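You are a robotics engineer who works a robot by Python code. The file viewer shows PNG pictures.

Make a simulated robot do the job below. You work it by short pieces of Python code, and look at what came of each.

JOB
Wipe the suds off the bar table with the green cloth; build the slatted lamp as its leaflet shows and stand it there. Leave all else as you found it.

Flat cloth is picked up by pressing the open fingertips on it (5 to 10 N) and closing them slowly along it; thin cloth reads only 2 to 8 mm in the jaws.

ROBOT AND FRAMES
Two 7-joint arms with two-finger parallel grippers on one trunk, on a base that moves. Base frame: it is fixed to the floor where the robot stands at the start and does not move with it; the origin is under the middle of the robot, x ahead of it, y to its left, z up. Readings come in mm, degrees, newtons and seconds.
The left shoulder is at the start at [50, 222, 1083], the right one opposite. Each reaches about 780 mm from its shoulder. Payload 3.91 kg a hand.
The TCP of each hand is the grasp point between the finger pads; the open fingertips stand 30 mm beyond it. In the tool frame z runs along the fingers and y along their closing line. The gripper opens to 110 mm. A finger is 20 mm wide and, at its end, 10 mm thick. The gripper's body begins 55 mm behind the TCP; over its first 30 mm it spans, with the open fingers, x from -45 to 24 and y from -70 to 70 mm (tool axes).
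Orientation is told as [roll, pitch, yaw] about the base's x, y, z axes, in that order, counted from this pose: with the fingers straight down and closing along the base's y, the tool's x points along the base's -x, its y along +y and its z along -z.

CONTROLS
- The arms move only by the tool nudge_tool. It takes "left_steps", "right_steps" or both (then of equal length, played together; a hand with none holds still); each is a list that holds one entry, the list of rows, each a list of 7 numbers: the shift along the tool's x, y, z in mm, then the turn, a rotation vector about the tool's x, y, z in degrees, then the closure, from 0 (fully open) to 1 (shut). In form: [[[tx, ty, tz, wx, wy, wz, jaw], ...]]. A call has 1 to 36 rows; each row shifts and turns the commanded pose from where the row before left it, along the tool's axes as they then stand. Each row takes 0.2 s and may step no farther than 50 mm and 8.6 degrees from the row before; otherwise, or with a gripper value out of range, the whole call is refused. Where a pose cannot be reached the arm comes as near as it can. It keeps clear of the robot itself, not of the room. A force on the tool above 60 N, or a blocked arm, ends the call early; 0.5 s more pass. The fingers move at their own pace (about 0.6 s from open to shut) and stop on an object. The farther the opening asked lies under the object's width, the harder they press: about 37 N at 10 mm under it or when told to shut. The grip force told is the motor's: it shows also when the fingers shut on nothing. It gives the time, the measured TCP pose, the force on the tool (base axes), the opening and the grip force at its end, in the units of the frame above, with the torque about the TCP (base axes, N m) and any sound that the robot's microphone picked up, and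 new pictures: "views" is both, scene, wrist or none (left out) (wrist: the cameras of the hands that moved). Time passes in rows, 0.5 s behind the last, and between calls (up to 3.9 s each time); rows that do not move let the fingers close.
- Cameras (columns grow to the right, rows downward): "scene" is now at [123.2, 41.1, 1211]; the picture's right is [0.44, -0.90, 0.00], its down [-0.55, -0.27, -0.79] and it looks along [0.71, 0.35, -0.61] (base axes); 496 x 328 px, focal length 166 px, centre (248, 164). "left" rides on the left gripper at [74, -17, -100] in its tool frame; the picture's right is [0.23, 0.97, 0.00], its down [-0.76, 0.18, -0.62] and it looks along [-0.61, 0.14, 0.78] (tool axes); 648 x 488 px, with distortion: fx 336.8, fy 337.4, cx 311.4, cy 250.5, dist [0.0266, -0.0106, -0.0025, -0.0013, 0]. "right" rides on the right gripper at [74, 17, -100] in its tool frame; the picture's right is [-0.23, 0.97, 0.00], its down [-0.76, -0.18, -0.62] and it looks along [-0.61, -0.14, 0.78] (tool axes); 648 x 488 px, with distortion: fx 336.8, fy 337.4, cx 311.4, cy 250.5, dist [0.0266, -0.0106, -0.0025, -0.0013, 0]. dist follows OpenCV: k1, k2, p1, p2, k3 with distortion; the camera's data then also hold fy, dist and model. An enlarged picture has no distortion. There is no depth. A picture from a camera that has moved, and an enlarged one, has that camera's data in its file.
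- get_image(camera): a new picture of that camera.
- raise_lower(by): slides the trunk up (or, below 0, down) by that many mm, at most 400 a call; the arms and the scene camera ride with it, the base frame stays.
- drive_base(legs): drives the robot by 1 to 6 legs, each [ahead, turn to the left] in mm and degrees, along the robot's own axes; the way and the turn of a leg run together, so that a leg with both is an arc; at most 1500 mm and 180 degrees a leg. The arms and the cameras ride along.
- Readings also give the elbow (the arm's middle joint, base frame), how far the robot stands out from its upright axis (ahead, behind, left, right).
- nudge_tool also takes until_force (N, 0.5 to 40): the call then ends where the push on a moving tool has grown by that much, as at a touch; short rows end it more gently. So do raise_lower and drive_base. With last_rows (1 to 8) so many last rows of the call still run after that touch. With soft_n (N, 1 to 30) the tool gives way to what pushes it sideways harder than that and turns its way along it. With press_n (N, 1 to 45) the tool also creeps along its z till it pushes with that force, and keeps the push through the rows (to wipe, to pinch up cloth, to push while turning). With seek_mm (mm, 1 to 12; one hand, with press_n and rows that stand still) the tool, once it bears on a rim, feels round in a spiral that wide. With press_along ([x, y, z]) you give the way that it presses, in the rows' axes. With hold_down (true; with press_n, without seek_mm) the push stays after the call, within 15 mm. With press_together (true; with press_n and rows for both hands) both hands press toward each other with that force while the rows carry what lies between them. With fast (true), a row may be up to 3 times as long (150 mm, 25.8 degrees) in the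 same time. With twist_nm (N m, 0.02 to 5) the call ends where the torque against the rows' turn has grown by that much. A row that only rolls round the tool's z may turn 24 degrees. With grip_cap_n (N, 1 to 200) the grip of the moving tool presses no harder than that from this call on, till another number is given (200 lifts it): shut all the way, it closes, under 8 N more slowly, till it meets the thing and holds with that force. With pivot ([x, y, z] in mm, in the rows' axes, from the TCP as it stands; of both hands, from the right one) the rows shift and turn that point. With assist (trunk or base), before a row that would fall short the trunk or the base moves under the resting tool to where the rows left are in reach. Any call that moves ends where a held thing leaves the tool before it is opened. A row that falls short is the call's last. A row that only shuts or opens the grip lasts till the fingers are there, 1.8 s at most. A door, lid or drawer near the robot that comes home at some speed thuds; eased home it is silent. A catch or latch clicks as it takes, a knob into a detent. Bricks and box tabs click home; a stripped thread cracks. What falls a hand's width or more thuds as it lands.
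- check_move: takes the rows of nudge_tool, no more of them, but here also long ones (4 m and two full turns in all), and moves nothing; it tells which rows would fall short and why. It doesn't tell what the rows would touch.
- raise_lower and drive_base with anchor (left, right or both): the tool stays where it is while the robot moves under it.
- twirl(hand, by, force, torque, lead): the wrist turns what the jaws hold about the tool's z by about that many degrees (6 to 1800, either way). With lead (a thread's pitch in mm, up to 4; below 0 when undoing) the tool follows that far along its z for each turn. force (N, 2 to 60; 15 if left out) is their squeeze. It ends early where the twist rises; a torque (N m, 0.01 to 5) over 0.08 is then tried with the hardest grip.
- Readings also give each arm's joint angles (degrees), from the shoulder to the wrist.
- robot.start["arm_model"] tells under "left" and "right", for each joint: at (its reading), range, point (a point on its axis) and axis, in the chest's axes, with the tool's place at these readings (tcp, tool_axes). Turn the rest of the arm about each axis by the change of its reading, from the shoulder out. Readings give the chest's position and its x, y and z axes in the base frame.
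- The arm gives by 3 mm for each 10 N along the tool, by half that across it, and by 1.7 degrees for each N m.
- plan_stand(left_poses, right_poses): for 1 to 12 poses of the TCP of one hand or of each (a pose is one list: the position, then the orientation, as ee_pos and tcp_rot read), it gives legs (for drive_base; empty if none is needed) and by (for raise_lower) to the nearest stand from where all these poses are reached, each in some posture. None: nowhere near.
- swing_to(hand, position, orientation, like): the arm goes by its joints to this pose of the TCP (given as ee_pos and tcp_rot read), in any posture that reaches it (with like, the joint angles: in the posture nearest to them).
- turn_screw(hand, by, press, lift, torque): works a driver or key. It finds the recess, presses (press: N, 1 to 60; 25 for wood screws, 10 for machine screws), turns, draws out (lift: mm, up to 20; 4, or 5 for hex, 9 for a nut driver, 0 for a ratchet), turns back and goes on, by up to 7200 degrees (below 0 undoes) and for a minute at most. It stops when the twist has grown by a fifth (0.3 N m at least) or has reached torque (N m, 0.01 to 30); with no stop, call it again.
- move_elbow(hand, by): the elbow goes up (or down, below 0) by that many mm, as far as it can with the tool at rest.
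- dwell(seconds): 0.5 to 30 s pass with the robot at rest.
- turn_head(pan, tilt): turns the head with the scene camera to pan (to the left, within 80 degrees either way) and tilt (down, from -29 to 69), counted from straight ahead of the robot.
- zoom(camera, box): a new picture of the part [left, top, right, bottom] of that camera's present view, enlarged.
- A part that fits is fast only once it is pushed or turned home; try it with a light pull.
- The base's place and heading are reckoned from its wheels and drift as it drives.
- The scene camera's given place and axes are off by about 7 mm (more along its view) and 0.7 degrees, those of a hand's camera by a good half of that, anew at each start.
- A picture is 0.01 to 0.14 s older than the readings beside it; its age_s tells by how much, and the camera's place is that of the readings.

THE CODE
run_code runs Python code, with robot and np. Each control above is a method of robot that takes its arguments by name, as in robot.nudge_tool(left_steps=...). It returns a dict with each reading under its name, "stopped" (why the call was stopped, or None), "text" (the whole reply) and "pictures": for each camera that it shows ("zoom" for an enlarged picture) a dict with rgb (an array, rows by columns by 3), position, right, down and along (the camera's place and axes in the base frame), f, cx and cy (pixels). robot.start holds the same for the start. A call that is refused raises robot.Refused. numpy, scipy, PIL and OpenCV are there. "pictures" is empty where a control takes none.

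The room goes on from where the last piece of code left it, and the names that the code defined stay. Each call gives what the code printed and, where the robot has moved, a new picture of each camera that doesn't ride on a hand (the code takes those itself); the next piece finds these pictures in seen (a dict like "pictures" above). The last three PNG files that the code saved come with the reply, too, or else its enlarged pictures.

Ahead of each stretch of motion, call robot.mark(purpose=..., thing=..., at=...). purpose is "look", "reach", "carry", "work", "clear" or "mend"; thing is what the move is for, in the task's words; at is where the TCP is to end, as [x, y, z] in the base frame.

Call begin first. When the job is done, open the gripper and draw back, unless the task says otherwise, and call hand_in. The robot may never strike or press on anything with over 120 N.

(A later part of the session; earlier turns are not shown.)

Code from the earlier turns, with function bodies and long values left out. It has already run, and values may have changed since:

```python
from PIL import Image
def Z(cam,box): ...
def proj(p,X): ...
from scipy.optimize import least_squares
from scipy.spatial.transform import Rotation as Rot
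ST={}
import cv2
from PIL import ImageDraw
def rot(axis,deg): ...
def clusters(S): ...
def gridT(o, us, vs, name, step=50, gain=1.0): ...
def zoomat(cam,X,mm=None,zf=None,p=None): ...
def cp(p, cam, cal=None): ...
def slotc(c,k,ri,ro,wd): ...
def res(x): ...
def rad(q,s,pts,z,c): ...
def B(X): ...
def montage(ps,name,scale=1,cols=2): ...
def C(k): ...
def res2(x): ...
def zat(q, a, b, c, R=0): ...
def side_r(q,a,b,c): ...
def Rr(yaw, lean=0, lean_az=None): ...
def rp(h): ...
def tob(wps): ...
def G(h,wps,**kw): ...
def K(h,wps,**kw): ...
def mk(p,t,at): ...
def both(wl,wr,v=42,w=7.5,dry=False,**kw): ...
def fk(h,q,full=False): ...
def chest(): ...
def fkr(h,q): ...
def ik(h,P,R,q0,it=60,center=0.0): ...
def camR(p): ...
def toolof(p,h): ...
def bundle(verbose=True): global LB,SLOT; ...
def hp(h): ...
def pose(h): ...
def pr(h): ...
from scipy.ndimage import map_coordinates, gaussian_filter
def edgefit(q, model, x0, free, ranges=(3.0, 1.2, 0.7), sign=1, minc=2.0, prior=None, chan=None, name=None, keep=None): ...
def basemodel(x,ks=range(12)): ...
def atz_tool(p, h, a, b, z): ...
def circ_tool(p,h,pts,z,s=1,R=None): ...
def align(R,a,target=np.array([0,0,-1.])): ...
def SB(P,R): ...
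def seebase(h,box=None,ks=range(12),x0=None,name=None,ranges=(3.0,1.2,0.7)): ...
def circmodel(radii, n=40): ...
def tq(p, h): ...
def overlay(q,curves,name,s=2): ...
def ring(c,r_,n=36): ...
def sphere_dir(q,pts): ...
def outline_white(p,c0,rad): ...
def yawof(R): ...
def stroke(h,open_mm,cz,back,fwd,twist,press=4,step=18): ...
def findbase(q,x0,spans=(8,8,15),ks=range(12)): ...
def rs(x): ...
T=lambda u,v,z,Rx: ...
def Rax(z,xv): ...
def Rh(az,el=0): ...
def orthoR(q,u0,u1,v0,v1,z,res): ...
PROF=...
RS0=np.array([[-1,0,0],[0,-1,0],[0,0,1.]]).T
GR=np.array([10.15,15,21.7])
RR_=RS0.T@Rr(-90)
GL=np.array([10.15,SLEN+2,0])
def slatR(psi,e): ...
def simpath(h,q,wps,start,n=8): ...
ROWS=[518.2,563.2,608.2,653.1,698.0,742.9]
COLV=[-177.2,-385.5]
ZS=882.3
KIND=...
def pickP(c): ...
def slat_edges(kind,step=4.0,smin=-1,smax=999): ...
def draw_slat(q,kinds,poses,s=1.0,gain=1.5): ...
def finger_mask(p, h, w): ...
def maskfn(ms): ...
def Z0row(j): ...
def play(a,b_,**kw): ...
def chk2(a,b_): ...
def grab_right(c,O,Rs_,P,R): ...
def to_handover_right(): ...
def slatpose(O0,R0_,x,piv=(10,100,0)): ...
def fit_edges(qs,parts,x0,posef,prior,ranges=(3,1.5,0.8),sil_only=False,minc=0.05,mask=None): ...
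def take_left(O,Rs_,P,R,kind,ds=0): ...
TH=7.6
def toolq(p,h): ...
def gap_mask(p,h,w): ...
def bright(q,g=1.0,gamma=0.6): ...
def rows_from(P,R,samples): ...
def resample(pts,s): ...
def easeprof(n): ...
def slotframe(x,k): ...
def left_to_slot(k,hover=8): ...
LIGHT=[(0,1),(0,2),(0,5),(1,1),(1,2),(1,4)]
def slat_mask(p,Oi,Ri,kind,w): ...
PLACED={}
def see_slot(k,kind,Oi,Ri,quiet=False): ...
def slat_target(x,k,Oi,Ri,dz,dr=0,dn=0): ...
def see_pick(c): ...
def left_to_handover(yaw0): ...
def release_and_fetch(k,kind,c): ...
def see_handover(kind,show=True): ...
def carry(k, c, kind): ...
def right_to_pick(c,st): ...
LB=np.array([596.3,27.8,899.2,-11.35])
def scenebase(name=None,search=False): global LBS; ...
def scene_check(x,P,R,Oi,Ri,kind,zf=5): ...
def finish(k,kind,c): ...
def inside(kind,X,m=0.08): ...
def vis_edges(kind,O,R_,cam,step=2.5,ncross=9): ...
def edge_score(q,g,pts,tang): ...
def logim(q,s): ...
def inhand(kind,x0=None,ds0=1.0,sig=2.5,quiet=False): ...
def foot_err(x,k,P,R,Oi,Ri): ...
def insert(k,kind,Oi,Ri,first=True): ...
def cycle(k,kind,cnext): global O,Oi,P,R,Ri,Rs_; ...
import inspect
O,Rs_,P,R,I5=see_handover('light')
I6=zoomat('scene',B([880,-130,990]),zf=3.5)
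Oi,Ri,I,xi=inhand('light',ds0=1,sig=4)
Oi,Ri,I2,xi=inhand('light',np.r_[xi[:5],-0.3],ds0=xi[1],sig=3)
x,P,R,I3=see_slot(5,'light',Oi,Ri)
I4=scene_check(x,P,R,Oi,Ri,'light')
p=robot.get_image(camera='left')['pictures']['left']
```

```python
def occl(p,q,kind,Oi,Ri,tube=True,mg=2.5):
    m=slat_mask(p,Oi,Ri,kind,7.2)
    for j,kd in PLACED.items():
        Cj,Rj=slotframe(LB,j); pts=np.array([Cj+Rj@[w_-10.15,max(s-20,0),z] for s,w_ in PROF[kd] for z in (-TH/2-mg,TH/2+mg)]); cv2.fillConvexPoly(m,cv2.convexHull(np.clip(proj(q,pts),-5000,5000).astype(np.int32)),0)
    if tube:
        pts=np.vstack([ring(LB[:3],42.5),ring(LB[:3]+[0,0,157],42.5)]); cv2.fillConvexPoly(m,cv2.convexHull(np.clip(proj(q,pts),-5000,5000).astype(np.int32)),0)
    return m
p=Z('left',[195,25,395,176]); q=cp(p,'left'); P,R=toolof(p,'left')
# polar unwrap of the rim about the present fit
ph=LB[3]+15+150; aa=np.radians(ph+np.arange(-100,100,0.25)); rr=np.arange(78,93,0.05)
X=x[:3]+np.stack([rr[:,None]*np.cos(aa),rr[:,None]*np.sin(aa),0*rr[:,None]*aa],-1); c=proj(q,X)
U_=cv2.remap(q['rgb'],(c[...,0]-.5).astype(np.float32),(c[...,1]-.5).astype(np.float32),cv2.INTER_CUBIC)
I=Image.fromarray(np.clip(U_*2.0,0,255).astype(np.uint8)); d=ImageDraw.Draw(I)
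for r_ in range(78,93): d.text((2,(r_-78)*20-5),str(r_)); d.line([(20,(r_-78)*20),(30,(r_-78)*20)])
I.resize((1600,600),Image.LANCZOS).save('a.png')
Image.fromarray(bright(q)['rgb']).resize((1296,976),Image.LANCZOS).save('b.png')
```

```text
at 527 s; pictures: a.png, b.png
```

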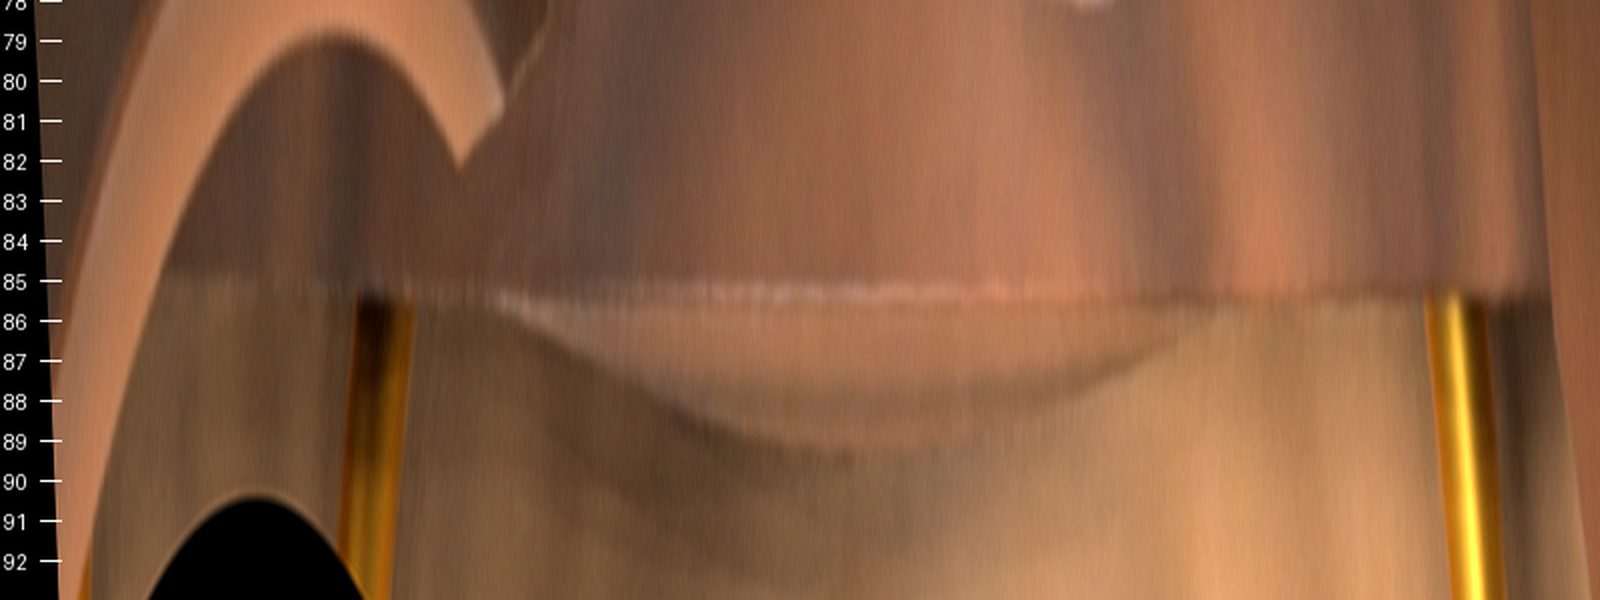

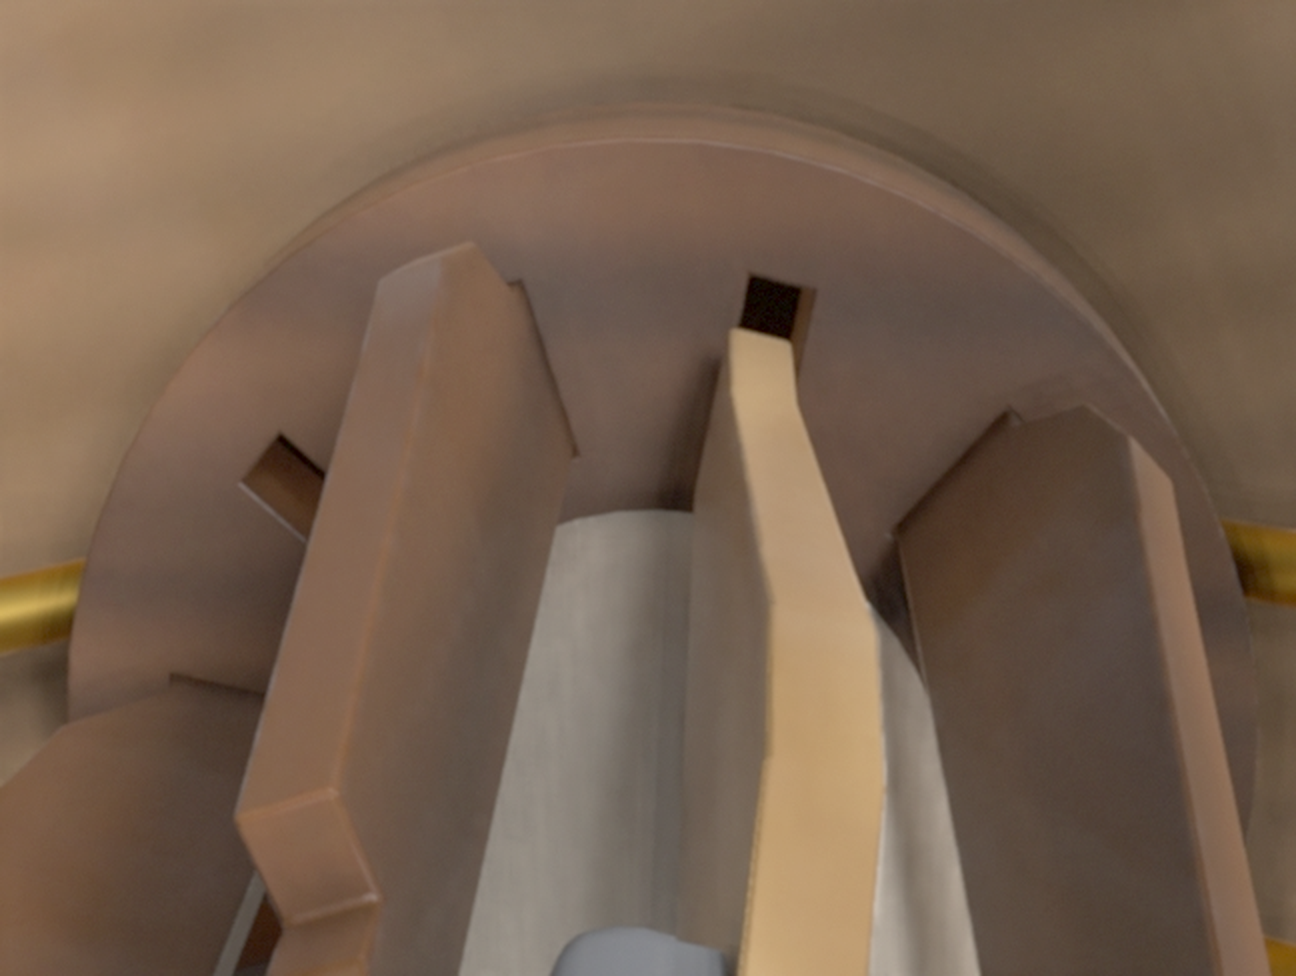

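```python
RIM=85.3
def base_pts(x,k,ks):
    P_,N_=basemodel(x,ks); a=np.radians(LB[3]+15+30*k+np.arange(-96,96.1,1.5)); E=np.c_[np.cos(a),np.sin(a),0*a]
    return np.vstack([P_,np.array(x[:3])+E*RIM]),np.vstack([N_,E]),np.r_[np.ones(len(P_)),np.zeros(len(E))]
def fit_base(q,m,k,ks,x0,ranges=(3.0,1.2,0.7),prior=(3,3,1.2,0.12)):
    g=np.log(np.stack([gaussian_filter(q['rgb'][...,j].astype(float),0.8) for j in range(3)],-1)+8); h,w=m.shape
    x=np.array(x0,float); m2=cv2.erode(m,np.ones((3,3),np.uint8))
    for rg in ranges:
        P_,N_,isl=base_pts(x,k,ks); T_=np.cross(N_,[0,0,1.]); s=np.arange(-rg-.3,rg+.301,0.05); ar=np.arange(len(P_))
        val=0
        for t in (-0.6,0,0.6):
            c=proj(q,(P_+T_*t)[:,None]+s[None,:,None]*N_[:,None]); val=val+np.stack([map_coordinates(g[...,j],[c[...,1]-.5,c[...,0]-.5],order=1,mode='nearest') for j in range(3)],-1)/3
        c=proj(q,P_[:,None]+s[None,:,None]*N_[:,None]); dv=val[:,12:]-val[:,:-12]
        d=np.where(isl[:,None]>0,np.maximum(dv.mean(-1),0)*1.7,np.linalg.norm(dv,axis=-1)+np.linalg.norm(dv-dv.mean(-1,keepdims=True),axis=-1)*1.5)
        i=d.argmax(1); cc=proj(q,P_); ins=(cc[:,0]>4)&(cc[:,0]<w-4)&(cc[:,1]>4)&(cc[:,1]<h-4)
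        ok=(d[ar,i]>0.06)&(i>0)&(i<d.shape[1]-1)&ins&(m2[np.clip(cc[:,1].astype(int),0,h-1),np.clip(cc[:,0].astype(int),0,w-1)]>0)
        Ew=P_+s[i+6][:,None]*N_; E=c[ar,i+6]
        tn=proj(q,P_+N_*0.5)-proj(q,P_-N_*0.5); tt=proj(q,P_+T_*0.5)-cc; n2=np.c_[tt[:,1],-tt[:,0]]; n2/=np.linalg.norm(n2,axis=1)[:,None]; n2/=np.abs((n2*tn).sum(1))[:,None]
        wt=np.where(isl>0,1.5,0.7)
        def rs(y):
            r_=((proj(q,base_pts(y,k,ks)[0])-E)*n2).sum(1)[ok]/0.15; kk=max(rg*1.5,1.3)
            return np.r_[wt[ok]*np.sign(r_)*kk*np.sqrt(np.log1p((r_/kk)**2)),(y-LB)/np.array(prior)]
        x=least_squares(rs,x).x
    res=((proj(q,base_pts(x,k,ks)[0])-E)*n2).sum(1); inl=ok&(np.abs(res)<0.3)
    return x,(int((inl&(isl>0)).sum()),int((inl&(isl==0)).sum())),int(ok.sum()),base_pts(x,k,ks)[0][ok]
def see_slot(k,kind,Oi,Ri,quiet=False):
    p=Z('left',[195,25,405,183]); q=cp(p,'left'); P,R=toolof(p,'left'); m=occl(p,q,kind,Oi,Ri)
    ks=[j for j in range(12) if j not in PLACED]; out=[]
    for du,dv in ((0,0),(2,0),(-2,0),(0,2),(0,-2)): out.append(fit_base(q,m,k,ks,np.array(LB)+[du,dv,0,0]))
    out.sort(key=lambda a:-sum(a[1])); x,ni,n,Pm=out[0]
    Cs,Rk=slotframe(x,k); foot=P+R@(Oi+Ri@[10.15,0,0]); Rw_=R@Ri
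    if not quiet: print('base',x.round(2),ni,'/',n,'| foot-slot (r,z,n)',(Rk.T@(foot-Cs)).round(2),'lean',np.degrees(Rot.from_matrix(Rk.T@Rw_).as_rotvec()).round(2))
    I=draw_slat(q,[kind],[(P+R@Oi,Rw_)],gain=1.6); d=ImageDraw.Draw(I)
    for a_,b2 in proj(q,Pm): d.rectangle([a_-1,b2-1,a_,b2],fill=(255,255,0))
    if sum(ni)<35: I.save('bad.png'); raise RuntimeError('base fit')
    return x,P,R,I
for _ in range(3): x,P,R,I3=see_slot(5,'light',Oi,Ri)
I3.resize((1296,976)).save('a.png')
```

```text
base [595.86  28.43 899.88 -11.63] (13, 68) / 125 | foot-slot (r,z,n) [-4.52  5.89 -2.04] lean [ 0.54  0.37 -0.48]
base [595.87  28.42 899.82 -11.64] (13, 66) / 125 | foot-slot (r,z,n) [-4.51  5.95 -2.05] lean [ 0.54  0.38 -0.48]
base [595.84  28.44 899.94 -11.63] (13, 66) / 124 | foot-slot (r,z,n) [-4.54  5.83 -2.05] lean [ 0.54  0.38 -0.48]
at 527 s; pictures: a.png
```

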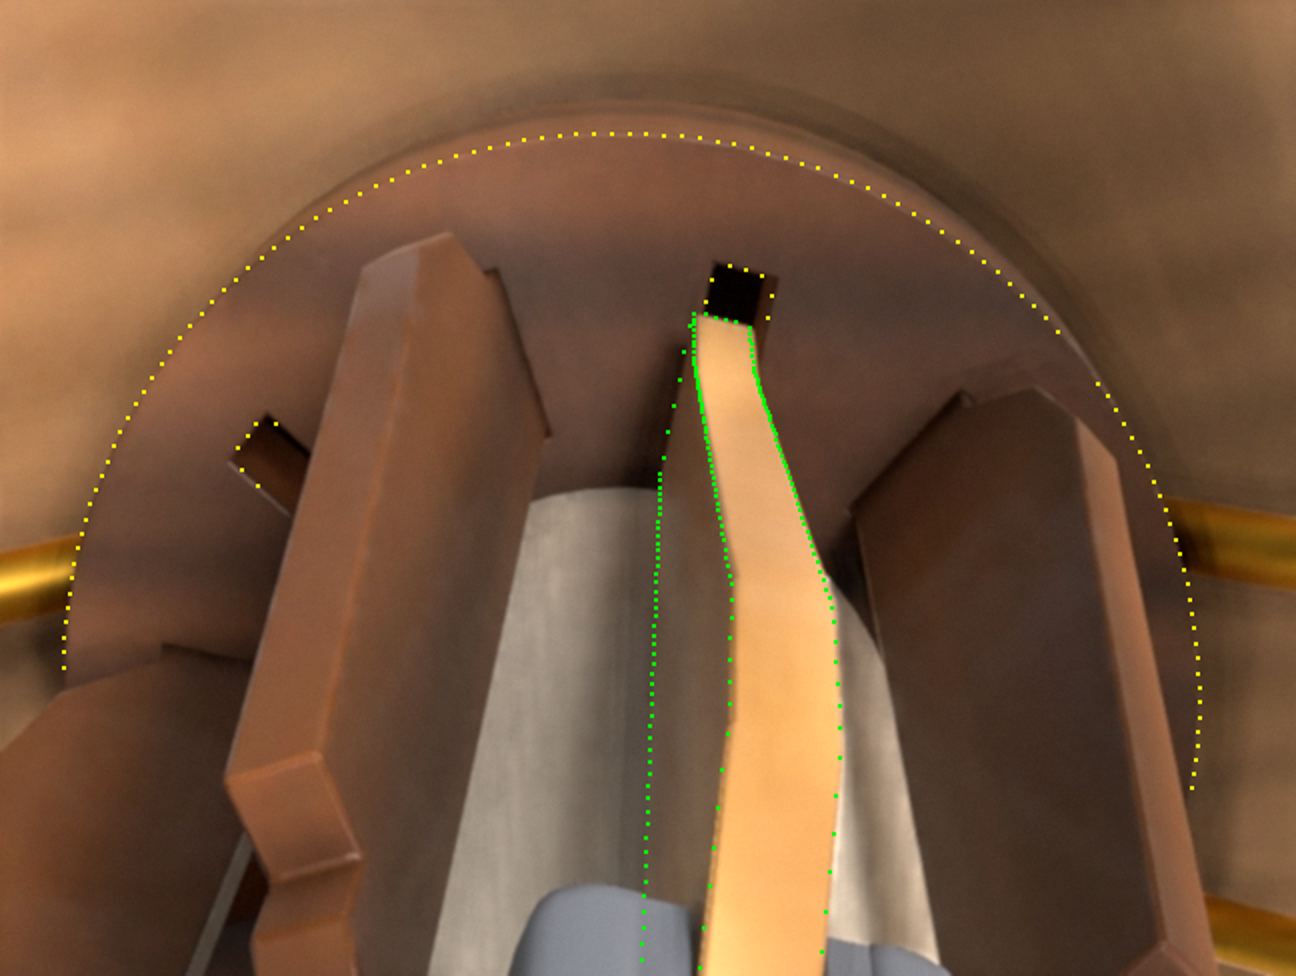

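```python
def see_slot(k,kind,Oi,Ri,quiet=False,hover=False):
    global LB
    p=Z('left',[195,25,405,183]); q=cp(p,'left'); P,R=toolof(p,'left'); m=occl(p,q,kind,Oi,Ri)
    ks=[j for j in range(12) if j not in PLACED]; out=[]
    for du,dv in ((0,0),(2,0),(-2,0),(0,2),(0,-2)): out.append(fit_base(q,m,k,ks,np.array(LB)+[du,dv,0,0],prior=(3,3,1.2,0.4 if hover else 0.08)))
    out.sort(key=lambda a:-sum(a[1])); x,ni,n,Pm=out[0]
    Cs,Rk=slotframe(x,k); foot=P+R@(Oi+Ri@[10.15,0,0]); Rw_=R@Ri
    if not quiet: print('base',x.round(2),ni,'/',n,'| foot-slot (r,z,n)',(Rk.T@(foot-Cs)).round(2),'lean',np.degrees(Rot.from_matrix(Rk.T@Rw_).as_rotvec()).round(2))
    I=draw_slat(q,[kind],[(P+R@Oi,Rw_)],gain=1.6); d=ImageDraw.Draw(I)
    for a_,b2 in proj(q,Pm): d.rectangle([a_-1,b2-1,a_,b2],fill=(255,255,0))
    if sum(ni)<35: I.save('bad.png'); raise RuntimeError('base fit')
    if hover: LB=np.r_[LB[:3],x[3]]
    return x,P,R,I
x,P,R,I3=see_slot(5,'light',Oi,Ri,hover=True)
d,I=insert(5,'light',Oi,Ri)
print(d); montage(I,'a.png',1,2)
```

```text
base [595.85  28.41 899.9  -11.68] (13, 68) / 125 | foot-slot (r,z,n) [-4.52  5.87 -2.07] lean [ 0.54  0.43 -0.48]
base [595.86  28.38 899.85 -11.71] (13, 64) / 125 | foot-slot (r,z,n) [-4.5   5.92 -2.08] lean [ 0.54  0.45 -0.48]
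base [595.19  29.13 900.93 -11.77] (9, 72) / 122 | foot-slot (r,z,n) [-1.05  2.22 -0.5 ] lean [ 0.07 -0.07 -0.36]
stopped in row 9 (left hand): the force  [1.2, 0.0, 0.2] []
base [596.62  28.5  898.73 -11.68] (4, 65) / 85 | foot-slot (r,z,n) [  0.83 -23.36   0.65] lean [-0.   -0.03 -0.13]
[  0.83 -23.36   0.65]
at 530 s; pictures: scene, a.png
```

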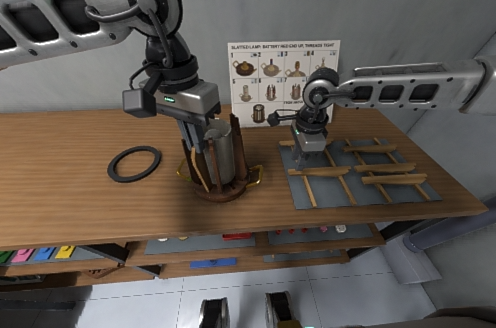

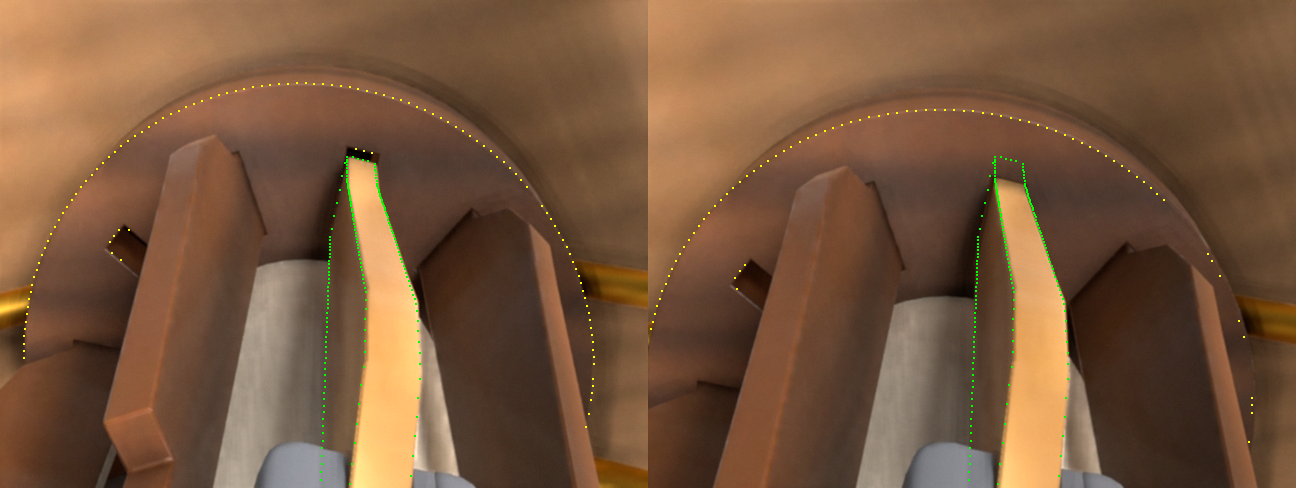

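```python
src=inspect.getsource(left_to_slot).replace('pol(60.8,az1,zT+hover+6),pol(60.8,az1,zT+hover)','pol(63.3,az1,zT+hover+6),pol(63.3,az1,zT+hover)'); exec(src)
def cycle(k,kind,cnext):
    global Oi,Ri,O,Rs_,P,R,xi
    take_left(O,Rs_,P,R,kind,4)
    Oi,Ri,I,xi=inhand(kind,ds0=0,sig=4)
    carry(k,cnext,kind)
    Oi,Ri,I2,xi=inhand(kind,np.r_[xi[:3],0.25,0,-0.3],ds0=xi[1],sig=3)
    x,P,R,I3=see_slot(k,kind,Oi,Ri,quiet=True,hover=True); I4=scene_check(x,P,R,Oi,Ri,kind)
    montage(I2+[I3,I4],'b.png',0.75,2)
    if abs(xi[5])>1.6: raise RuntimeError('lean?')
    d,I=insert(k,kind,Oi,Ri)
    if d[1]>-22: montage(I,'a.png'); raise RuntimeError('not home')
    Ip=release_and_fetch(k,kind,cnext); out=I[1:]
    if cnext is not None:
        O,Rs_,P,R,I5=see_handover(KIND[cnext]); out+=[Ip]+I5
    montage(out+[zoomat('scene',B([598,29,980]),zf=3)],'a.png',0.75,2)
Ip=release_and_fetch(5,'light',LIGHT[1])
O,Rs_,P,R,I5=see_handover('light')
montage([Ip]+I5+[zoomat('scene',B([598,29,980]),zf=3)],'a.png',0.75,2)
```

```text
slat (0, 2) offset [ 0.04  5.2   0.05 -0.05] 108 / 135
right grip 20.0 37.2 [0.0, 0.7, 0.9]
at hand-over, t 539.1 [147.3, 18.7, -124.8, 108.2, -25.2, 34.2, 67.5] [100.0, 62.1, -113.0, 91.9, -31.3, 69.9, 87.1]
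slat vs right hand: top off [-1.6 -0.2 -3.6] foot off [-1.1 -0.2 -4.9] turn [ 0.4 -0.   0.1] [152, 149, 143, 139] / 213
at 539 s; pictures: scene, a.png
```

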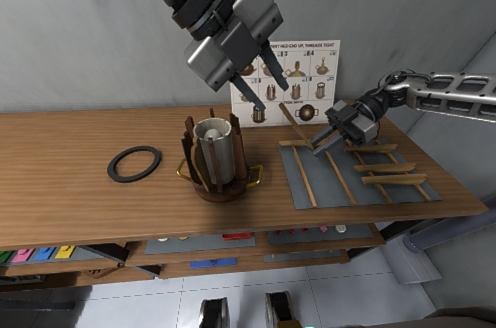

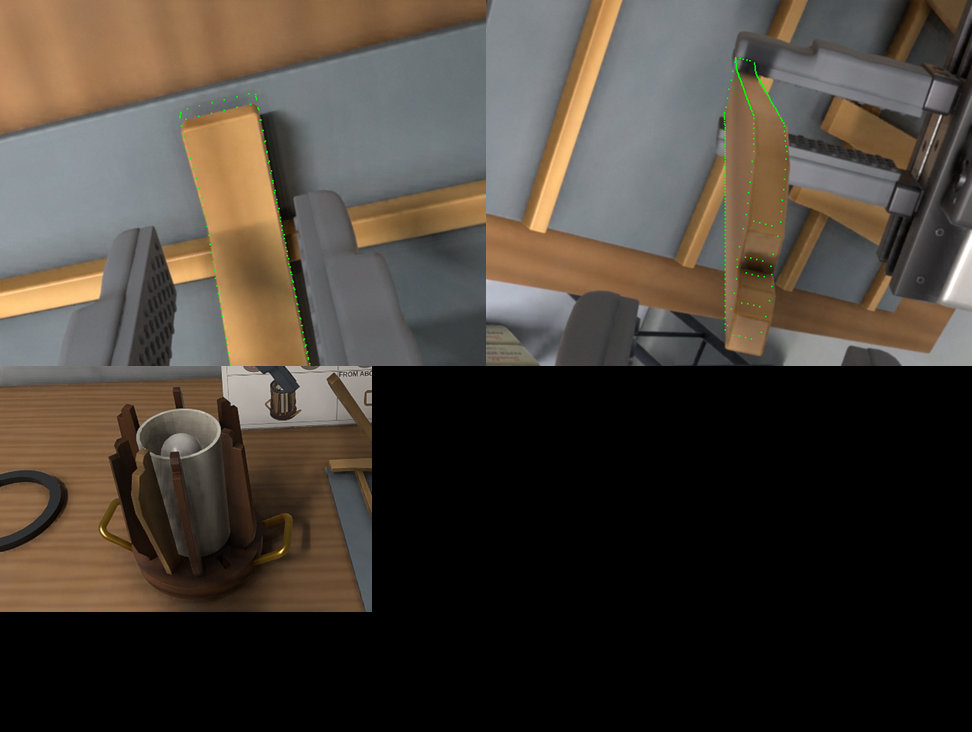

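```python
def see_handover(kind,show=True,dss=(0,)):
    pL=Z('left',[205,35,415,193]); qL=cp(pL,'left'); P,R=toolof(pL,'left')
    Pr,Rr_=hp('right'); R0_=Rr_@RR_.T; O0=Pr-R0_@GR
    E=slat_edges(kind,2.5); cr=E[np.abs(E[:,1,2])>0.9]; E=np.concatenate([E,cr,cr]); m=maskfn([finger_mask(pL,'left',ST['left_grip_width'])])
    out=[]
    for ds in dss:
     for dn in (-6.5,-5,-3.5,-2):
      for dr in (-4.5,-2,0.5):
        O1,R1_=slatpose(O0,R0_,np.array([dr,ds,dn,0,0,0.3]),(10,15,0))
        pf=lambda x:[slatpose(O1,R1_,x,(10,15,0))]
        x,ni,n=fit_edges([qL],[E],np.zeros(6),pf,[1,0.8,1,0.6,0.05,0.2],ranges=(1.8,1,0.6),mask=m)
        out.append((ni,n,pf(x)[0]))
    out.sort(key=lambda a:-a[0]); ni,n,(O,Rs_)=out[0]
    print('slat vs right hand: top off',(R0_.T@(O+Rs_@GL-O0-R0_@GL)).round(1),'foot off',(R0_.T@(O-O0)).round(1),'turn',np.degrees(Rot.from_matrix(R0_.T@Rs_).as_rotvec()).round(1),[o[0] for o in out[:4]],'/',n)
    I=draw_slat(qL,[kind],[(O,Rs_)])
    if ni<0.5*n: I.save('bad.png'); raise RuntimeError('hand-over fit')
    return O,Rs_,P,R,[I]
O,Rs_,P,R,I5=see_handover('light',dss=(0,2,4,6))
montage(I5,'a.png',1.5,1)
print(ROWS,COLV,GR,GL)
```

```text
slat vs right hand: top off [-0.8  8.4 -3.7] foot off [-1.1  8.4 -4.8] turn [ 0.3 -0.  -0.1] [224, 213, 210, 210] / 270
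[518.2, 563.2, 608.2, 653.1, 698.0, 742.9] [-177.2, -391] [10.15 15.   21.7 ] [ 10.15 200.7    0.  ]
at 539 s; pictures: a.png
```

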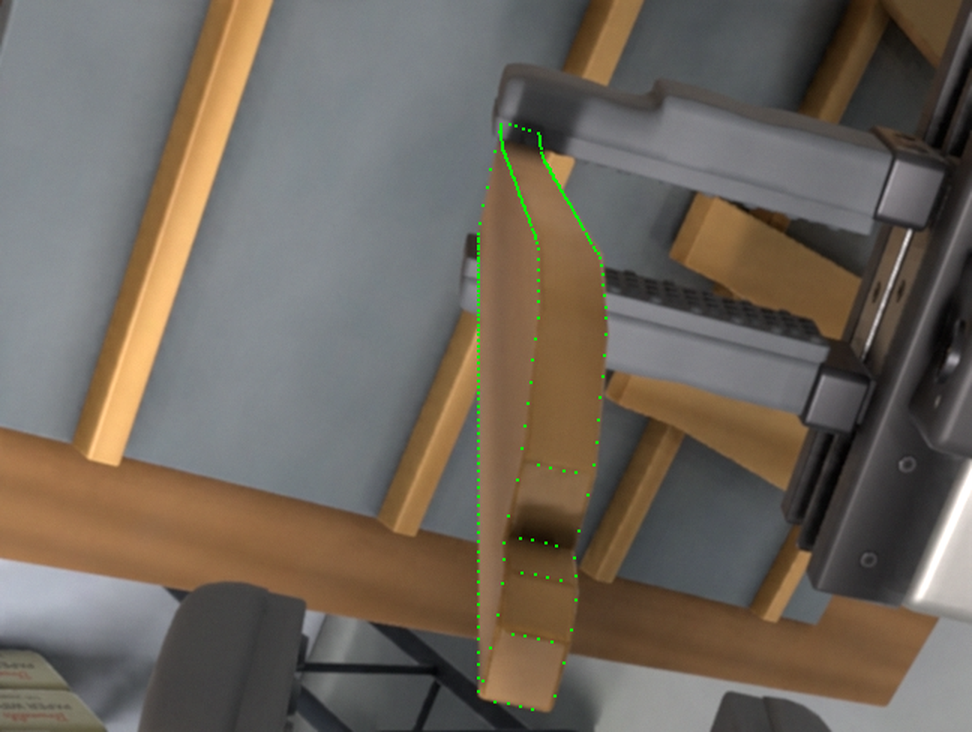

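```python
def see_pick(c):
    p=Z('right',[190,70,450,266]); q=cp(p,'right'); P,R=toolof(p,'right')
    O0=np.array([ROWS[c[1]],COLV[c[0]],ZS]); pf=lambda x:[(O0+x[:3],rot([0,0,1],x[3])@RS0)]
    m=maskfn([finger_mask(p,'right',ST['right_grip_width'])]); E=slat_edges(KIND[c],2,smax=90); ft=E[E[:,0,1]<0.1]; E=np.concatenate([E,ft,ft]); out=[]
    for du in (-3,0,3):
        for dv in (-12,-9,-6,-3,0,3,6,9,12):
            out.append(fit_edges([q],[E],np.array([du,dv,0,0.]),pf,[3,3,0.12,0.5],ranges=(2,1,0.6),mask=m))
    out.sort(key=lambda a:-a[1]); x,ni,n=out[0]
    print('slat',c,'offset',x.round(2),ni,'/',n)
    if ni<0.55*n: draw_slat(q,[KIND[c]],pf(x)).save('bad.png'); raise RuntimeError('pick fit')
    return pf(x)[0],P,R,draw_slat(q,[KIND[c]],pf(x))
def cycle(k,kind,cnext):
    global Oi,Ri,O,Rs_,P,R,xi
    take_left(O,Rs_,P,R,kind,-0.5)
    Oi,Ri,I,xi=inhand(kind,ds0=0,sig=4)
    carry(k,cnext,kind)
    Oi,Ri,I2,xi=inhand(kind,np.r_[xi[:3],0.25,0,-0.3],ds0=xi[1],sig=3)
    x,P,R,I3=see_slot(k,kind,Oi,Ri,quiet=True,hover=True); I4=scene_check(x,P,R,Oi,Ri,kind)
    montage(I2+[I3,I4],'b.png',0.75,2)
    if abs(xi[5])>1.6: raise RuntimeError('lean?')
    d,I=insert(k,kind,Oi,Ri)
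    if d[1]>-22: montage(I,'a.png'); raise RuntimeError('not home')
    Ip=release_and_fetch(k,kind,cnext); out=I[1:]
    if cnext is not None:
        O,Rs_,P,R,I5=see_handover(KIND[cnext],dss=(1,3.5,6)); out+=[Ip]+I5
    montage(out+[zoomat('scene',B([598,29,980]),zf=3)],'a.png',0.75,2)
cycle(3,'light',LIGHT[2])
```

```text
left grip 7.0 36.9 F [0.2, -0.5, 0.5] [0.1, -0.2, -1.4]
  in hand [ 0.1   0.2  -0.39 -0.73 -0.04 -1.14] 163 / 222 foot [ -3.57   1.98 200.45] | lean peaks [(np.float64(-1.14), np.float64(1.12)), (np.float64(-1.24), np.float64(1.12)), (np.float64(-0.78), np.float64(0.52))]
over slot 3 t 546.8 [135.2, 24.0, -125.9, 96.1, -49.8, 75.5, 145.5] [94.6, 25.8, -105.0, 64.3, -80.6, 79.9, -51.5]
  in hand [-0.79 -1.4  -0.17  0.01 -0.04  0.6 ] 199 / 253 foot [  1.15  -0.21 202.09] | lean peaks [(np.float64(0.6), np.float64(2.34)), (np.float64(0.68), np.float64(2.33)), (np.float64(1.34), np.float64(1.52))]
base [595.41  29.59 899.19 -11.66] (11, 92) / 116 | foot-slot (r,z,n) [-0.23  7.69  2.34] lean [ 0.03 -0.43  0.62]
base [596.15  31.66 898.02 -11.65] (3, 88) / 113 | foot-slot (r,z,n) [ 0.13  3.08 -0.77] lean [0.04 0.46 0.07]
stopped in row 9 (left hand): the force  [0.1, 0.2, 1.0] []
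base [595.5   30.32 898.09 -11.65] (0, 86) / 105 | foot-slot (r,z,n) [ -0.3  -24.41  -0.1 ] lean [ 0.08  0.5  -0.  ]
slat (0, 5) offset [ 0.83  2.1   0.08 -0.06] 120 / 143
right grip 19.8 37.2 [0.3, 0.6, -0.1]
at hand-over, t 557.6 [124.7, 27.3, -98.9, 108.2, -60.0, 49.7, 92.6] [98.9, 62.1, -111.5, 91.7, -31.9, 70.5, 87.7]
slat vs right hand: top off [-1.6  6.  -3.2] foot off [-1.5  6.  -3.8] turn [ 0.2 -0.   0. ] [243, 233, 230, 229] / 276
at 558 s; pictures: scene, b.png, a.png
```

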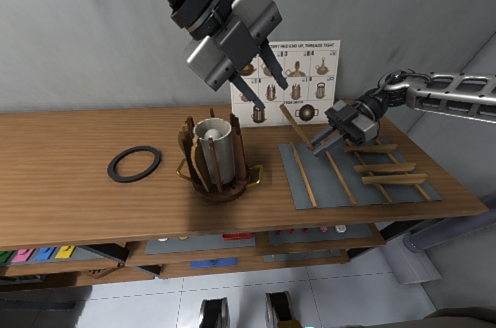

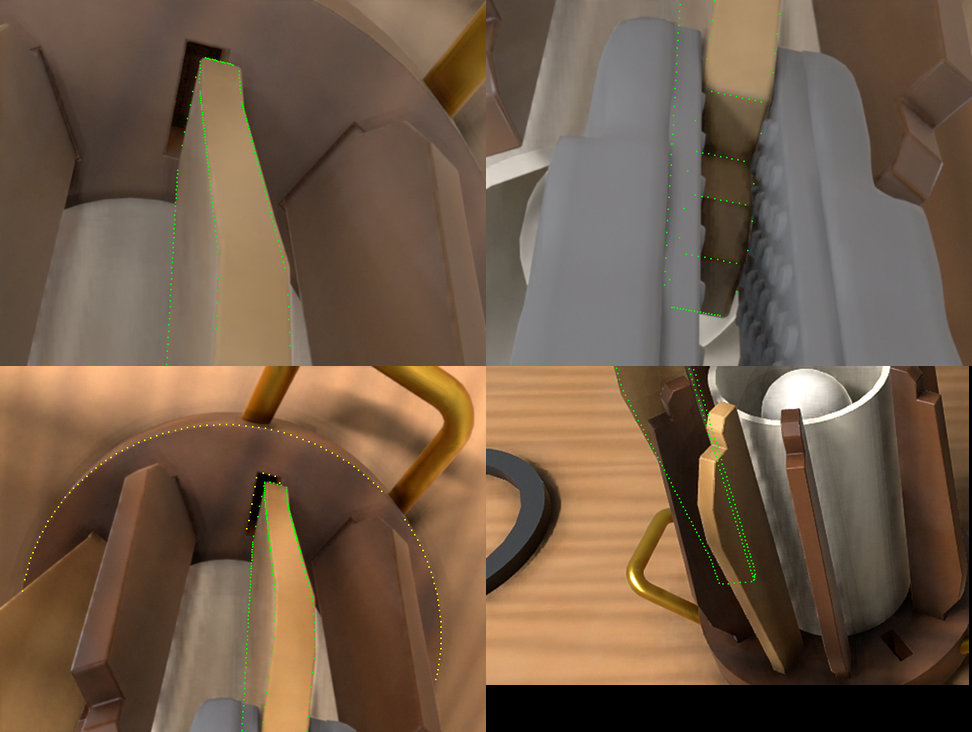

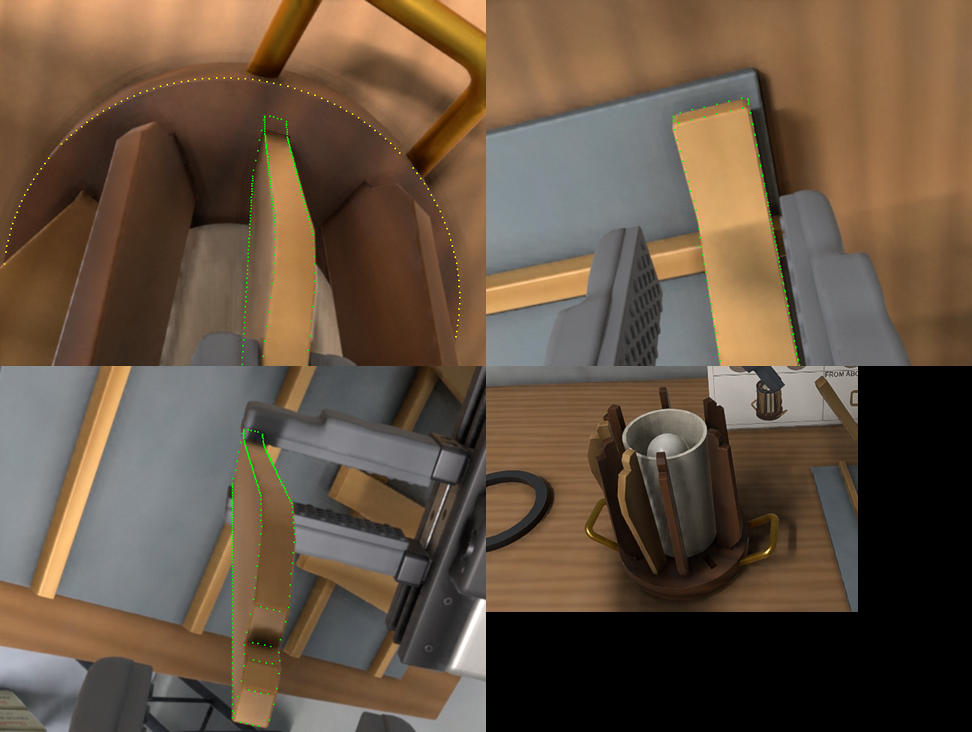

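```python
cycle(9,'light',LIGHT[3])
```

```text
left grip 7.1 36.5 F [-0.1, 0.4, 0.0] [-0.4, 1.2, -1.2]
  in hand [ 0.1  -0.4  -0.37 -0.74 -0.04 -1.66] 143 / 217 foot [ -5.25   2.02 201.01] | lean peaks [(np.float64(-1.66), np.float64(1.31)), (np.float64(-1.58), np.float64(1.31)), (np.float64(-1.2), np.float64(0.48))]
over slot 9 t 565.3 [112.4, 8.8, -95.5, 79.7, -67.7, 92.1, -17.5] [96.7, 79.3, -103.0, 109.8, -91.2, 83.9, -58.5]
  in hand [ 0.01 -0.6  -0.38  0.41 -0.03  0.1 ] 211 / 251 foot [  0.33  -1.69 201.3 ] | lean peaks [(np.float64(0.1), np.float64(3.0)), (np.float64(0.2), np.float64(2.94)), (np.float64(0.84), np.float64(0.55))]
base [599.24  27.72 899.62 -11.83] (9, 91) / 122 | foot-slot (r,z,n) [4.67 6.87 1.17] lean [0.22 0.1  0.24]
base [599.17  29.77 899.87 -11.75] (10, 87) / 111 | foot-slot (r,z,n) [0.39 3.28 0.59] lean [0.29 0.03 0.24]
stopped in row 9 (left hand): the force  [0.2, -0.6, 1.0] []
base [599.47  28.92 900.65 -11.75] (4, 71) / 87 | foot-slot (r,z,n) [ -0.39 -25.25  -0.05] lean [0.26 0.17 0.29]
slat (1, 1) offset [ 0.47  0.36  0.08 -0.02] 110 / 142
right grip 19.9 36.7 [-0.6, -1.0, 1.2]
at hand-over, t 575.3 [127.0, 26.3, -101.7, 107.8, -57.4, 48.0, 90.4] [95.7, 62.5, -107.3, 92.0, -33.8, 71.0, 89.0]
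slat vs right hand: top off [-5.2  5.1 -5.1] foot off [-2.5  5.  -5.7] turn [0.2 0.  0.8] [225, 223, 223, 220] / 267
at 575 s; pictures: scene, b.png, a.png
```

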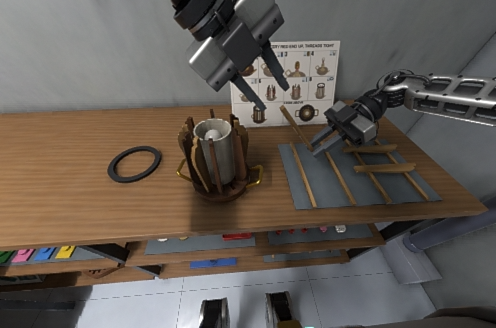

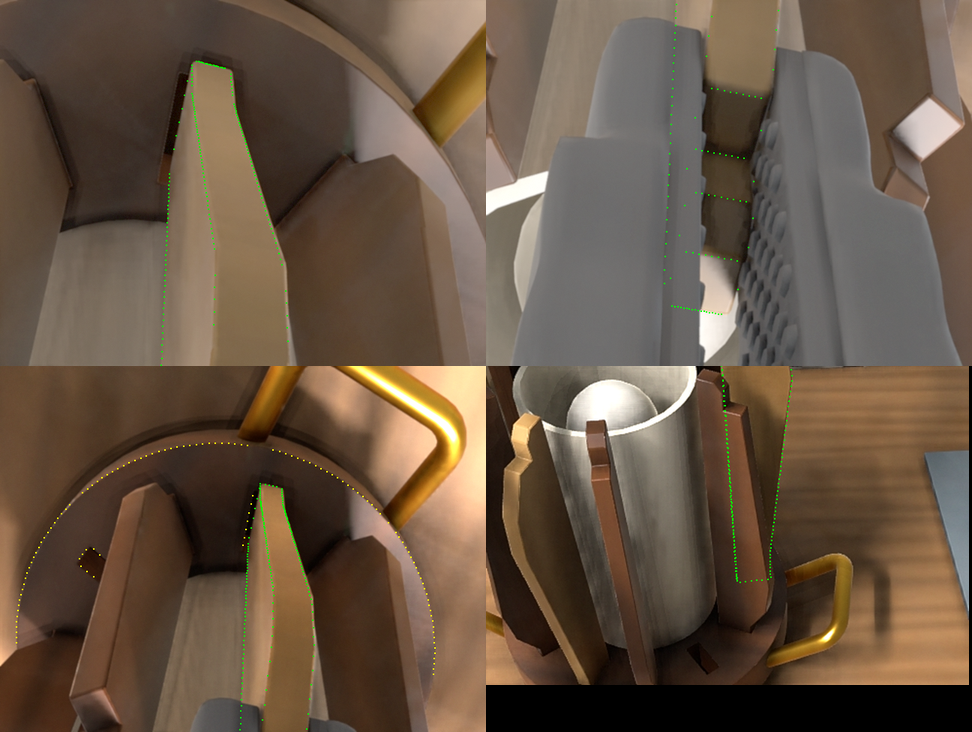

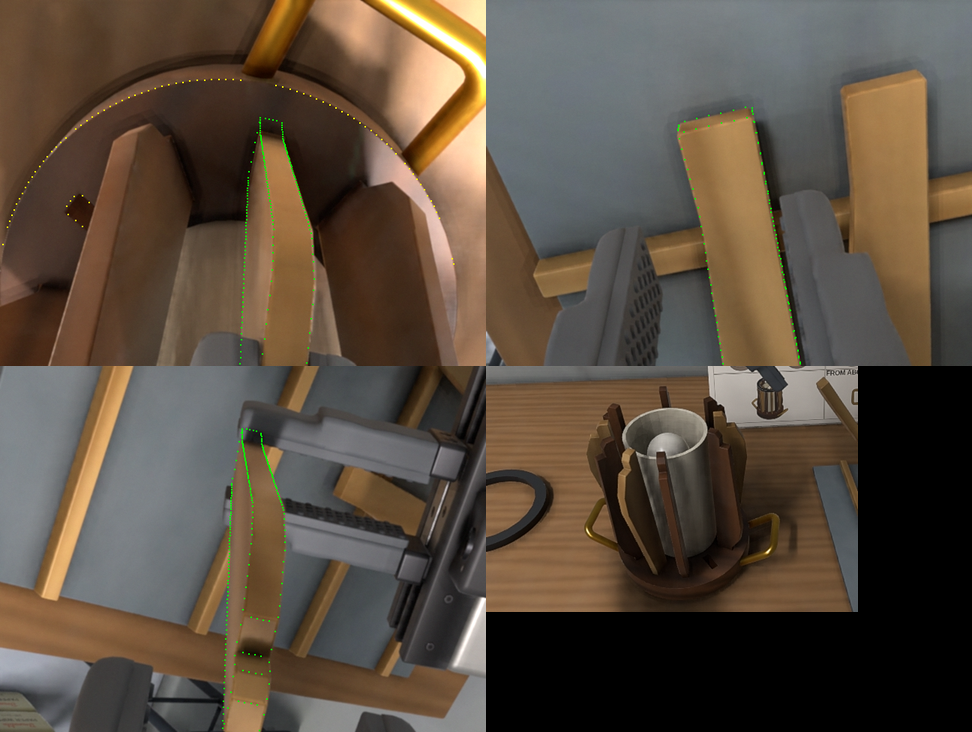

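```python
cycle(7,'light',LIGHT[4])
```

```text
left grip 7.4 36.9 F [0.8, 0.0, 0.2] [0.1, 0.9, -1.0]
  in hand [ 1.4  -1.8  -0.07 -0.53 -0.03 -1.82] 138 / 192 foot [ -4.47   1.65 202.4 ] | lean peaks [(np.float64(-1.82), np.float64(1.23)), (np.float64(-1.72), np.float64(1.22)), (np.float64(-1.32), np.float64(0.47))]
over slot 7 t 586.5 [107.3, 17.7, -86.0, 98.0, -72.5, 96.7, -65.7] [94.0, 71.6, -100.8, 98.7, -90.0, 83.2, -61.4]
  in hand [ 2.3  -0.4  -0.02  0.05 -0.03 -0.2 ] 219 / 238 foot [  1.66  -0.19 201.1 ] | lean peaks [(np.float64(-0.2), np.float64(3.54)), (np.float64(-0.1), np.float64(3.52)), (np.float64(0.38), np.float64(2.94))]
base [598.16  27.83 899.95 -11.77] (3, 79) / 100 | foot-slot (r,z,n) [ 0.1   6.08 -0.71] lean [ 0.12  0.37 -0.39]
base [596.94  27.91 900.26 -11.78] (0, 80) / 99 | foot-slot (r,z,n) [0.95 2.96 0.09] lean [ 0.1   0.32 -0.53]
stopped in row 9 (left hand): the force  [-0.1, 0.9, 1.0] []
base [597.86  27.24 901.48 -11.78] (0, 74) / 85 | foot-slot (r,z,n) [ -0.41 -26.69  -0.31] lean [ 0.32  0.33 -0.48]
slat (1, 2) offset [1.33 1.83 0.07 0.01] 133 / 162
right grip 20.0 36.6 [-0.3, -0.9, 0.3]
at hand-over, t 596.9 [132.5, 25.7, -108.1, 108.1, -50.0, 43.5, 85.8] [92.8, 62.8, -103.9, 91.9, -35.6, 71.2, 90.1]
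slat vs right hand: top off [-2.   7.2 -7. ] foot off [-2.5  7.2 -7.1] turn [ 0.  -0.  -0.1] [215, 211, 209, 208] / 281
at 597 s; pictures: scene, b.png, a.png
```

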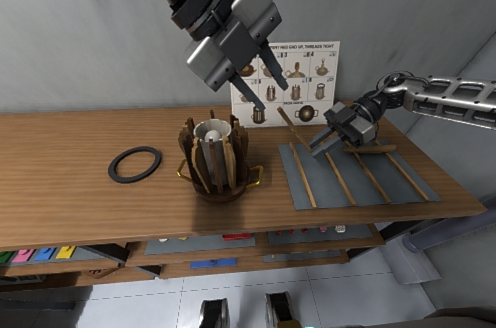

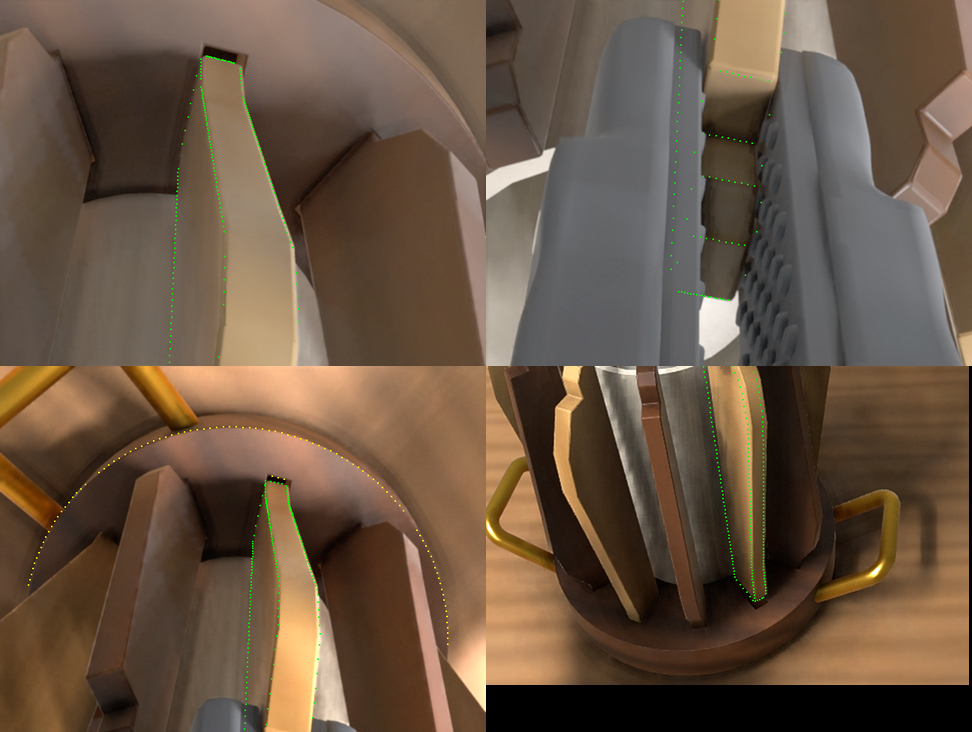

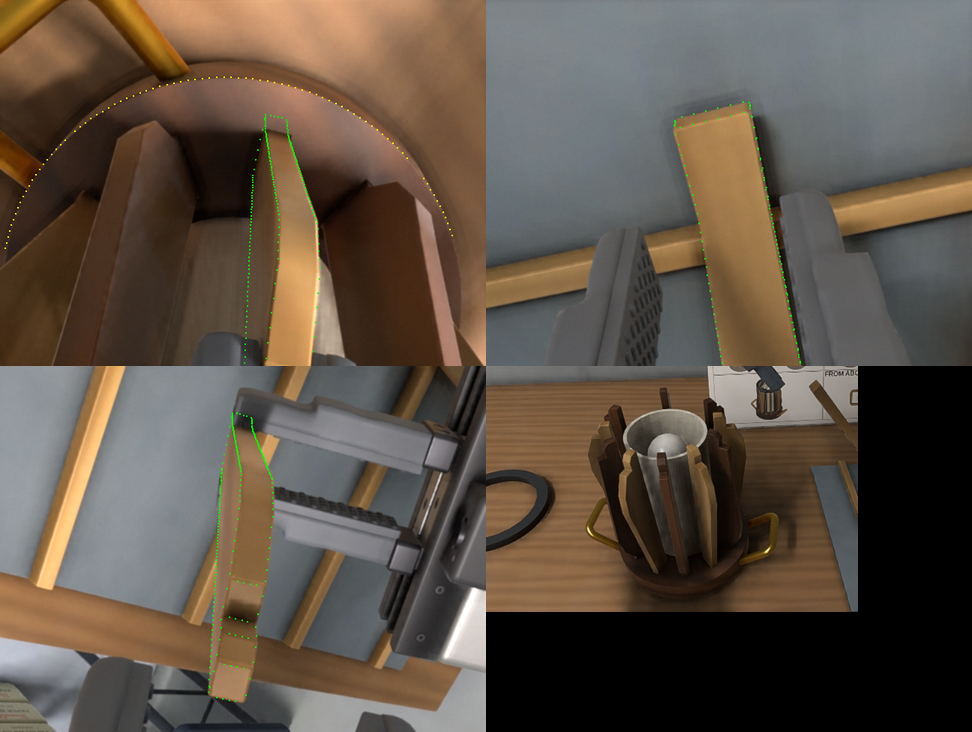

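```python
cycle(11,'light',LIGHT[5])
```

```text
left grip 7.2 37.0 F [0.1, -1.3, 0.7] [0.2, -0.3, -0.4]
  in hand [-0.3  -0.2  -0.27 -0.6  -0.03 -1.48] 145 / 204 foot [ -5.07   1.68 200.83] | lean peaks [(np.float64(-1.48), np.float64(1.13)), (np.float64(-1.56), np.float64(1.12)), (np.float64(-1.1), np.float64(0.46))]
over slot 11 t 604.7 [120.4, 6.9, -113.4, 69.3, -55.4, 84.9, 26.8] [92.5, 55.1, -99.6, 72.8, -86.5, 83.2, -71.2]
  in hand [-0.59 -1.2  -0.22 -0.   -0.04  0.28] 191 / 253 foot [  0.31  -0.2  201.9 ] | lean peaks [(np.float64(0.28), np.float64(2.82)), (np.float64(0.38), np.float64(2.77)), (np.float64(1.04), np.float64(0.54))]
base [598.38  31.39 900.13 -11.4 ] (15, 90) / 122 | foot-slot (r,z,n) [2.64 5.18 3.56] lean [ 0.47 -0.12  0.41]
base [598.88  29.49 900.11 -11.39] (8, 92) / 116 | foot-slot (r,z,n) [ 0.89  2.29 -0.13] lean [-0.31 -0.09  0.12]
None [-0.1, -1.4, 2.7] []
base [600.15  30.83 900.16 -11.43] (6, 92) / 111 | foot-slot (r,z,n) [ -0.63 -26.12  -0.43] lean [-0.17 -0.17  0.21]
slat (1, 4) offset [1.17 1.78 0.08 0.02] 105 / 143
right grip 19.8 37.0 [0.0, 0.5, 1.1]
at hand-over, t 615.3 [134.4, 24.9, -109.9, 108.0, -48.1, 42.9, 84.6] [92.1, 63.2, -102.6, 92.1, -36.1, 71.7, 90.3]
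slat vs right hand: top off [-0.5  6.3 -2.9] foot off [-0.6  6.3 -3.8] turn [ 0.3  0.  -0. ] [232, 230, 229, 229] / 281
at 615 s; pictures: scene, b.png, a.png
```

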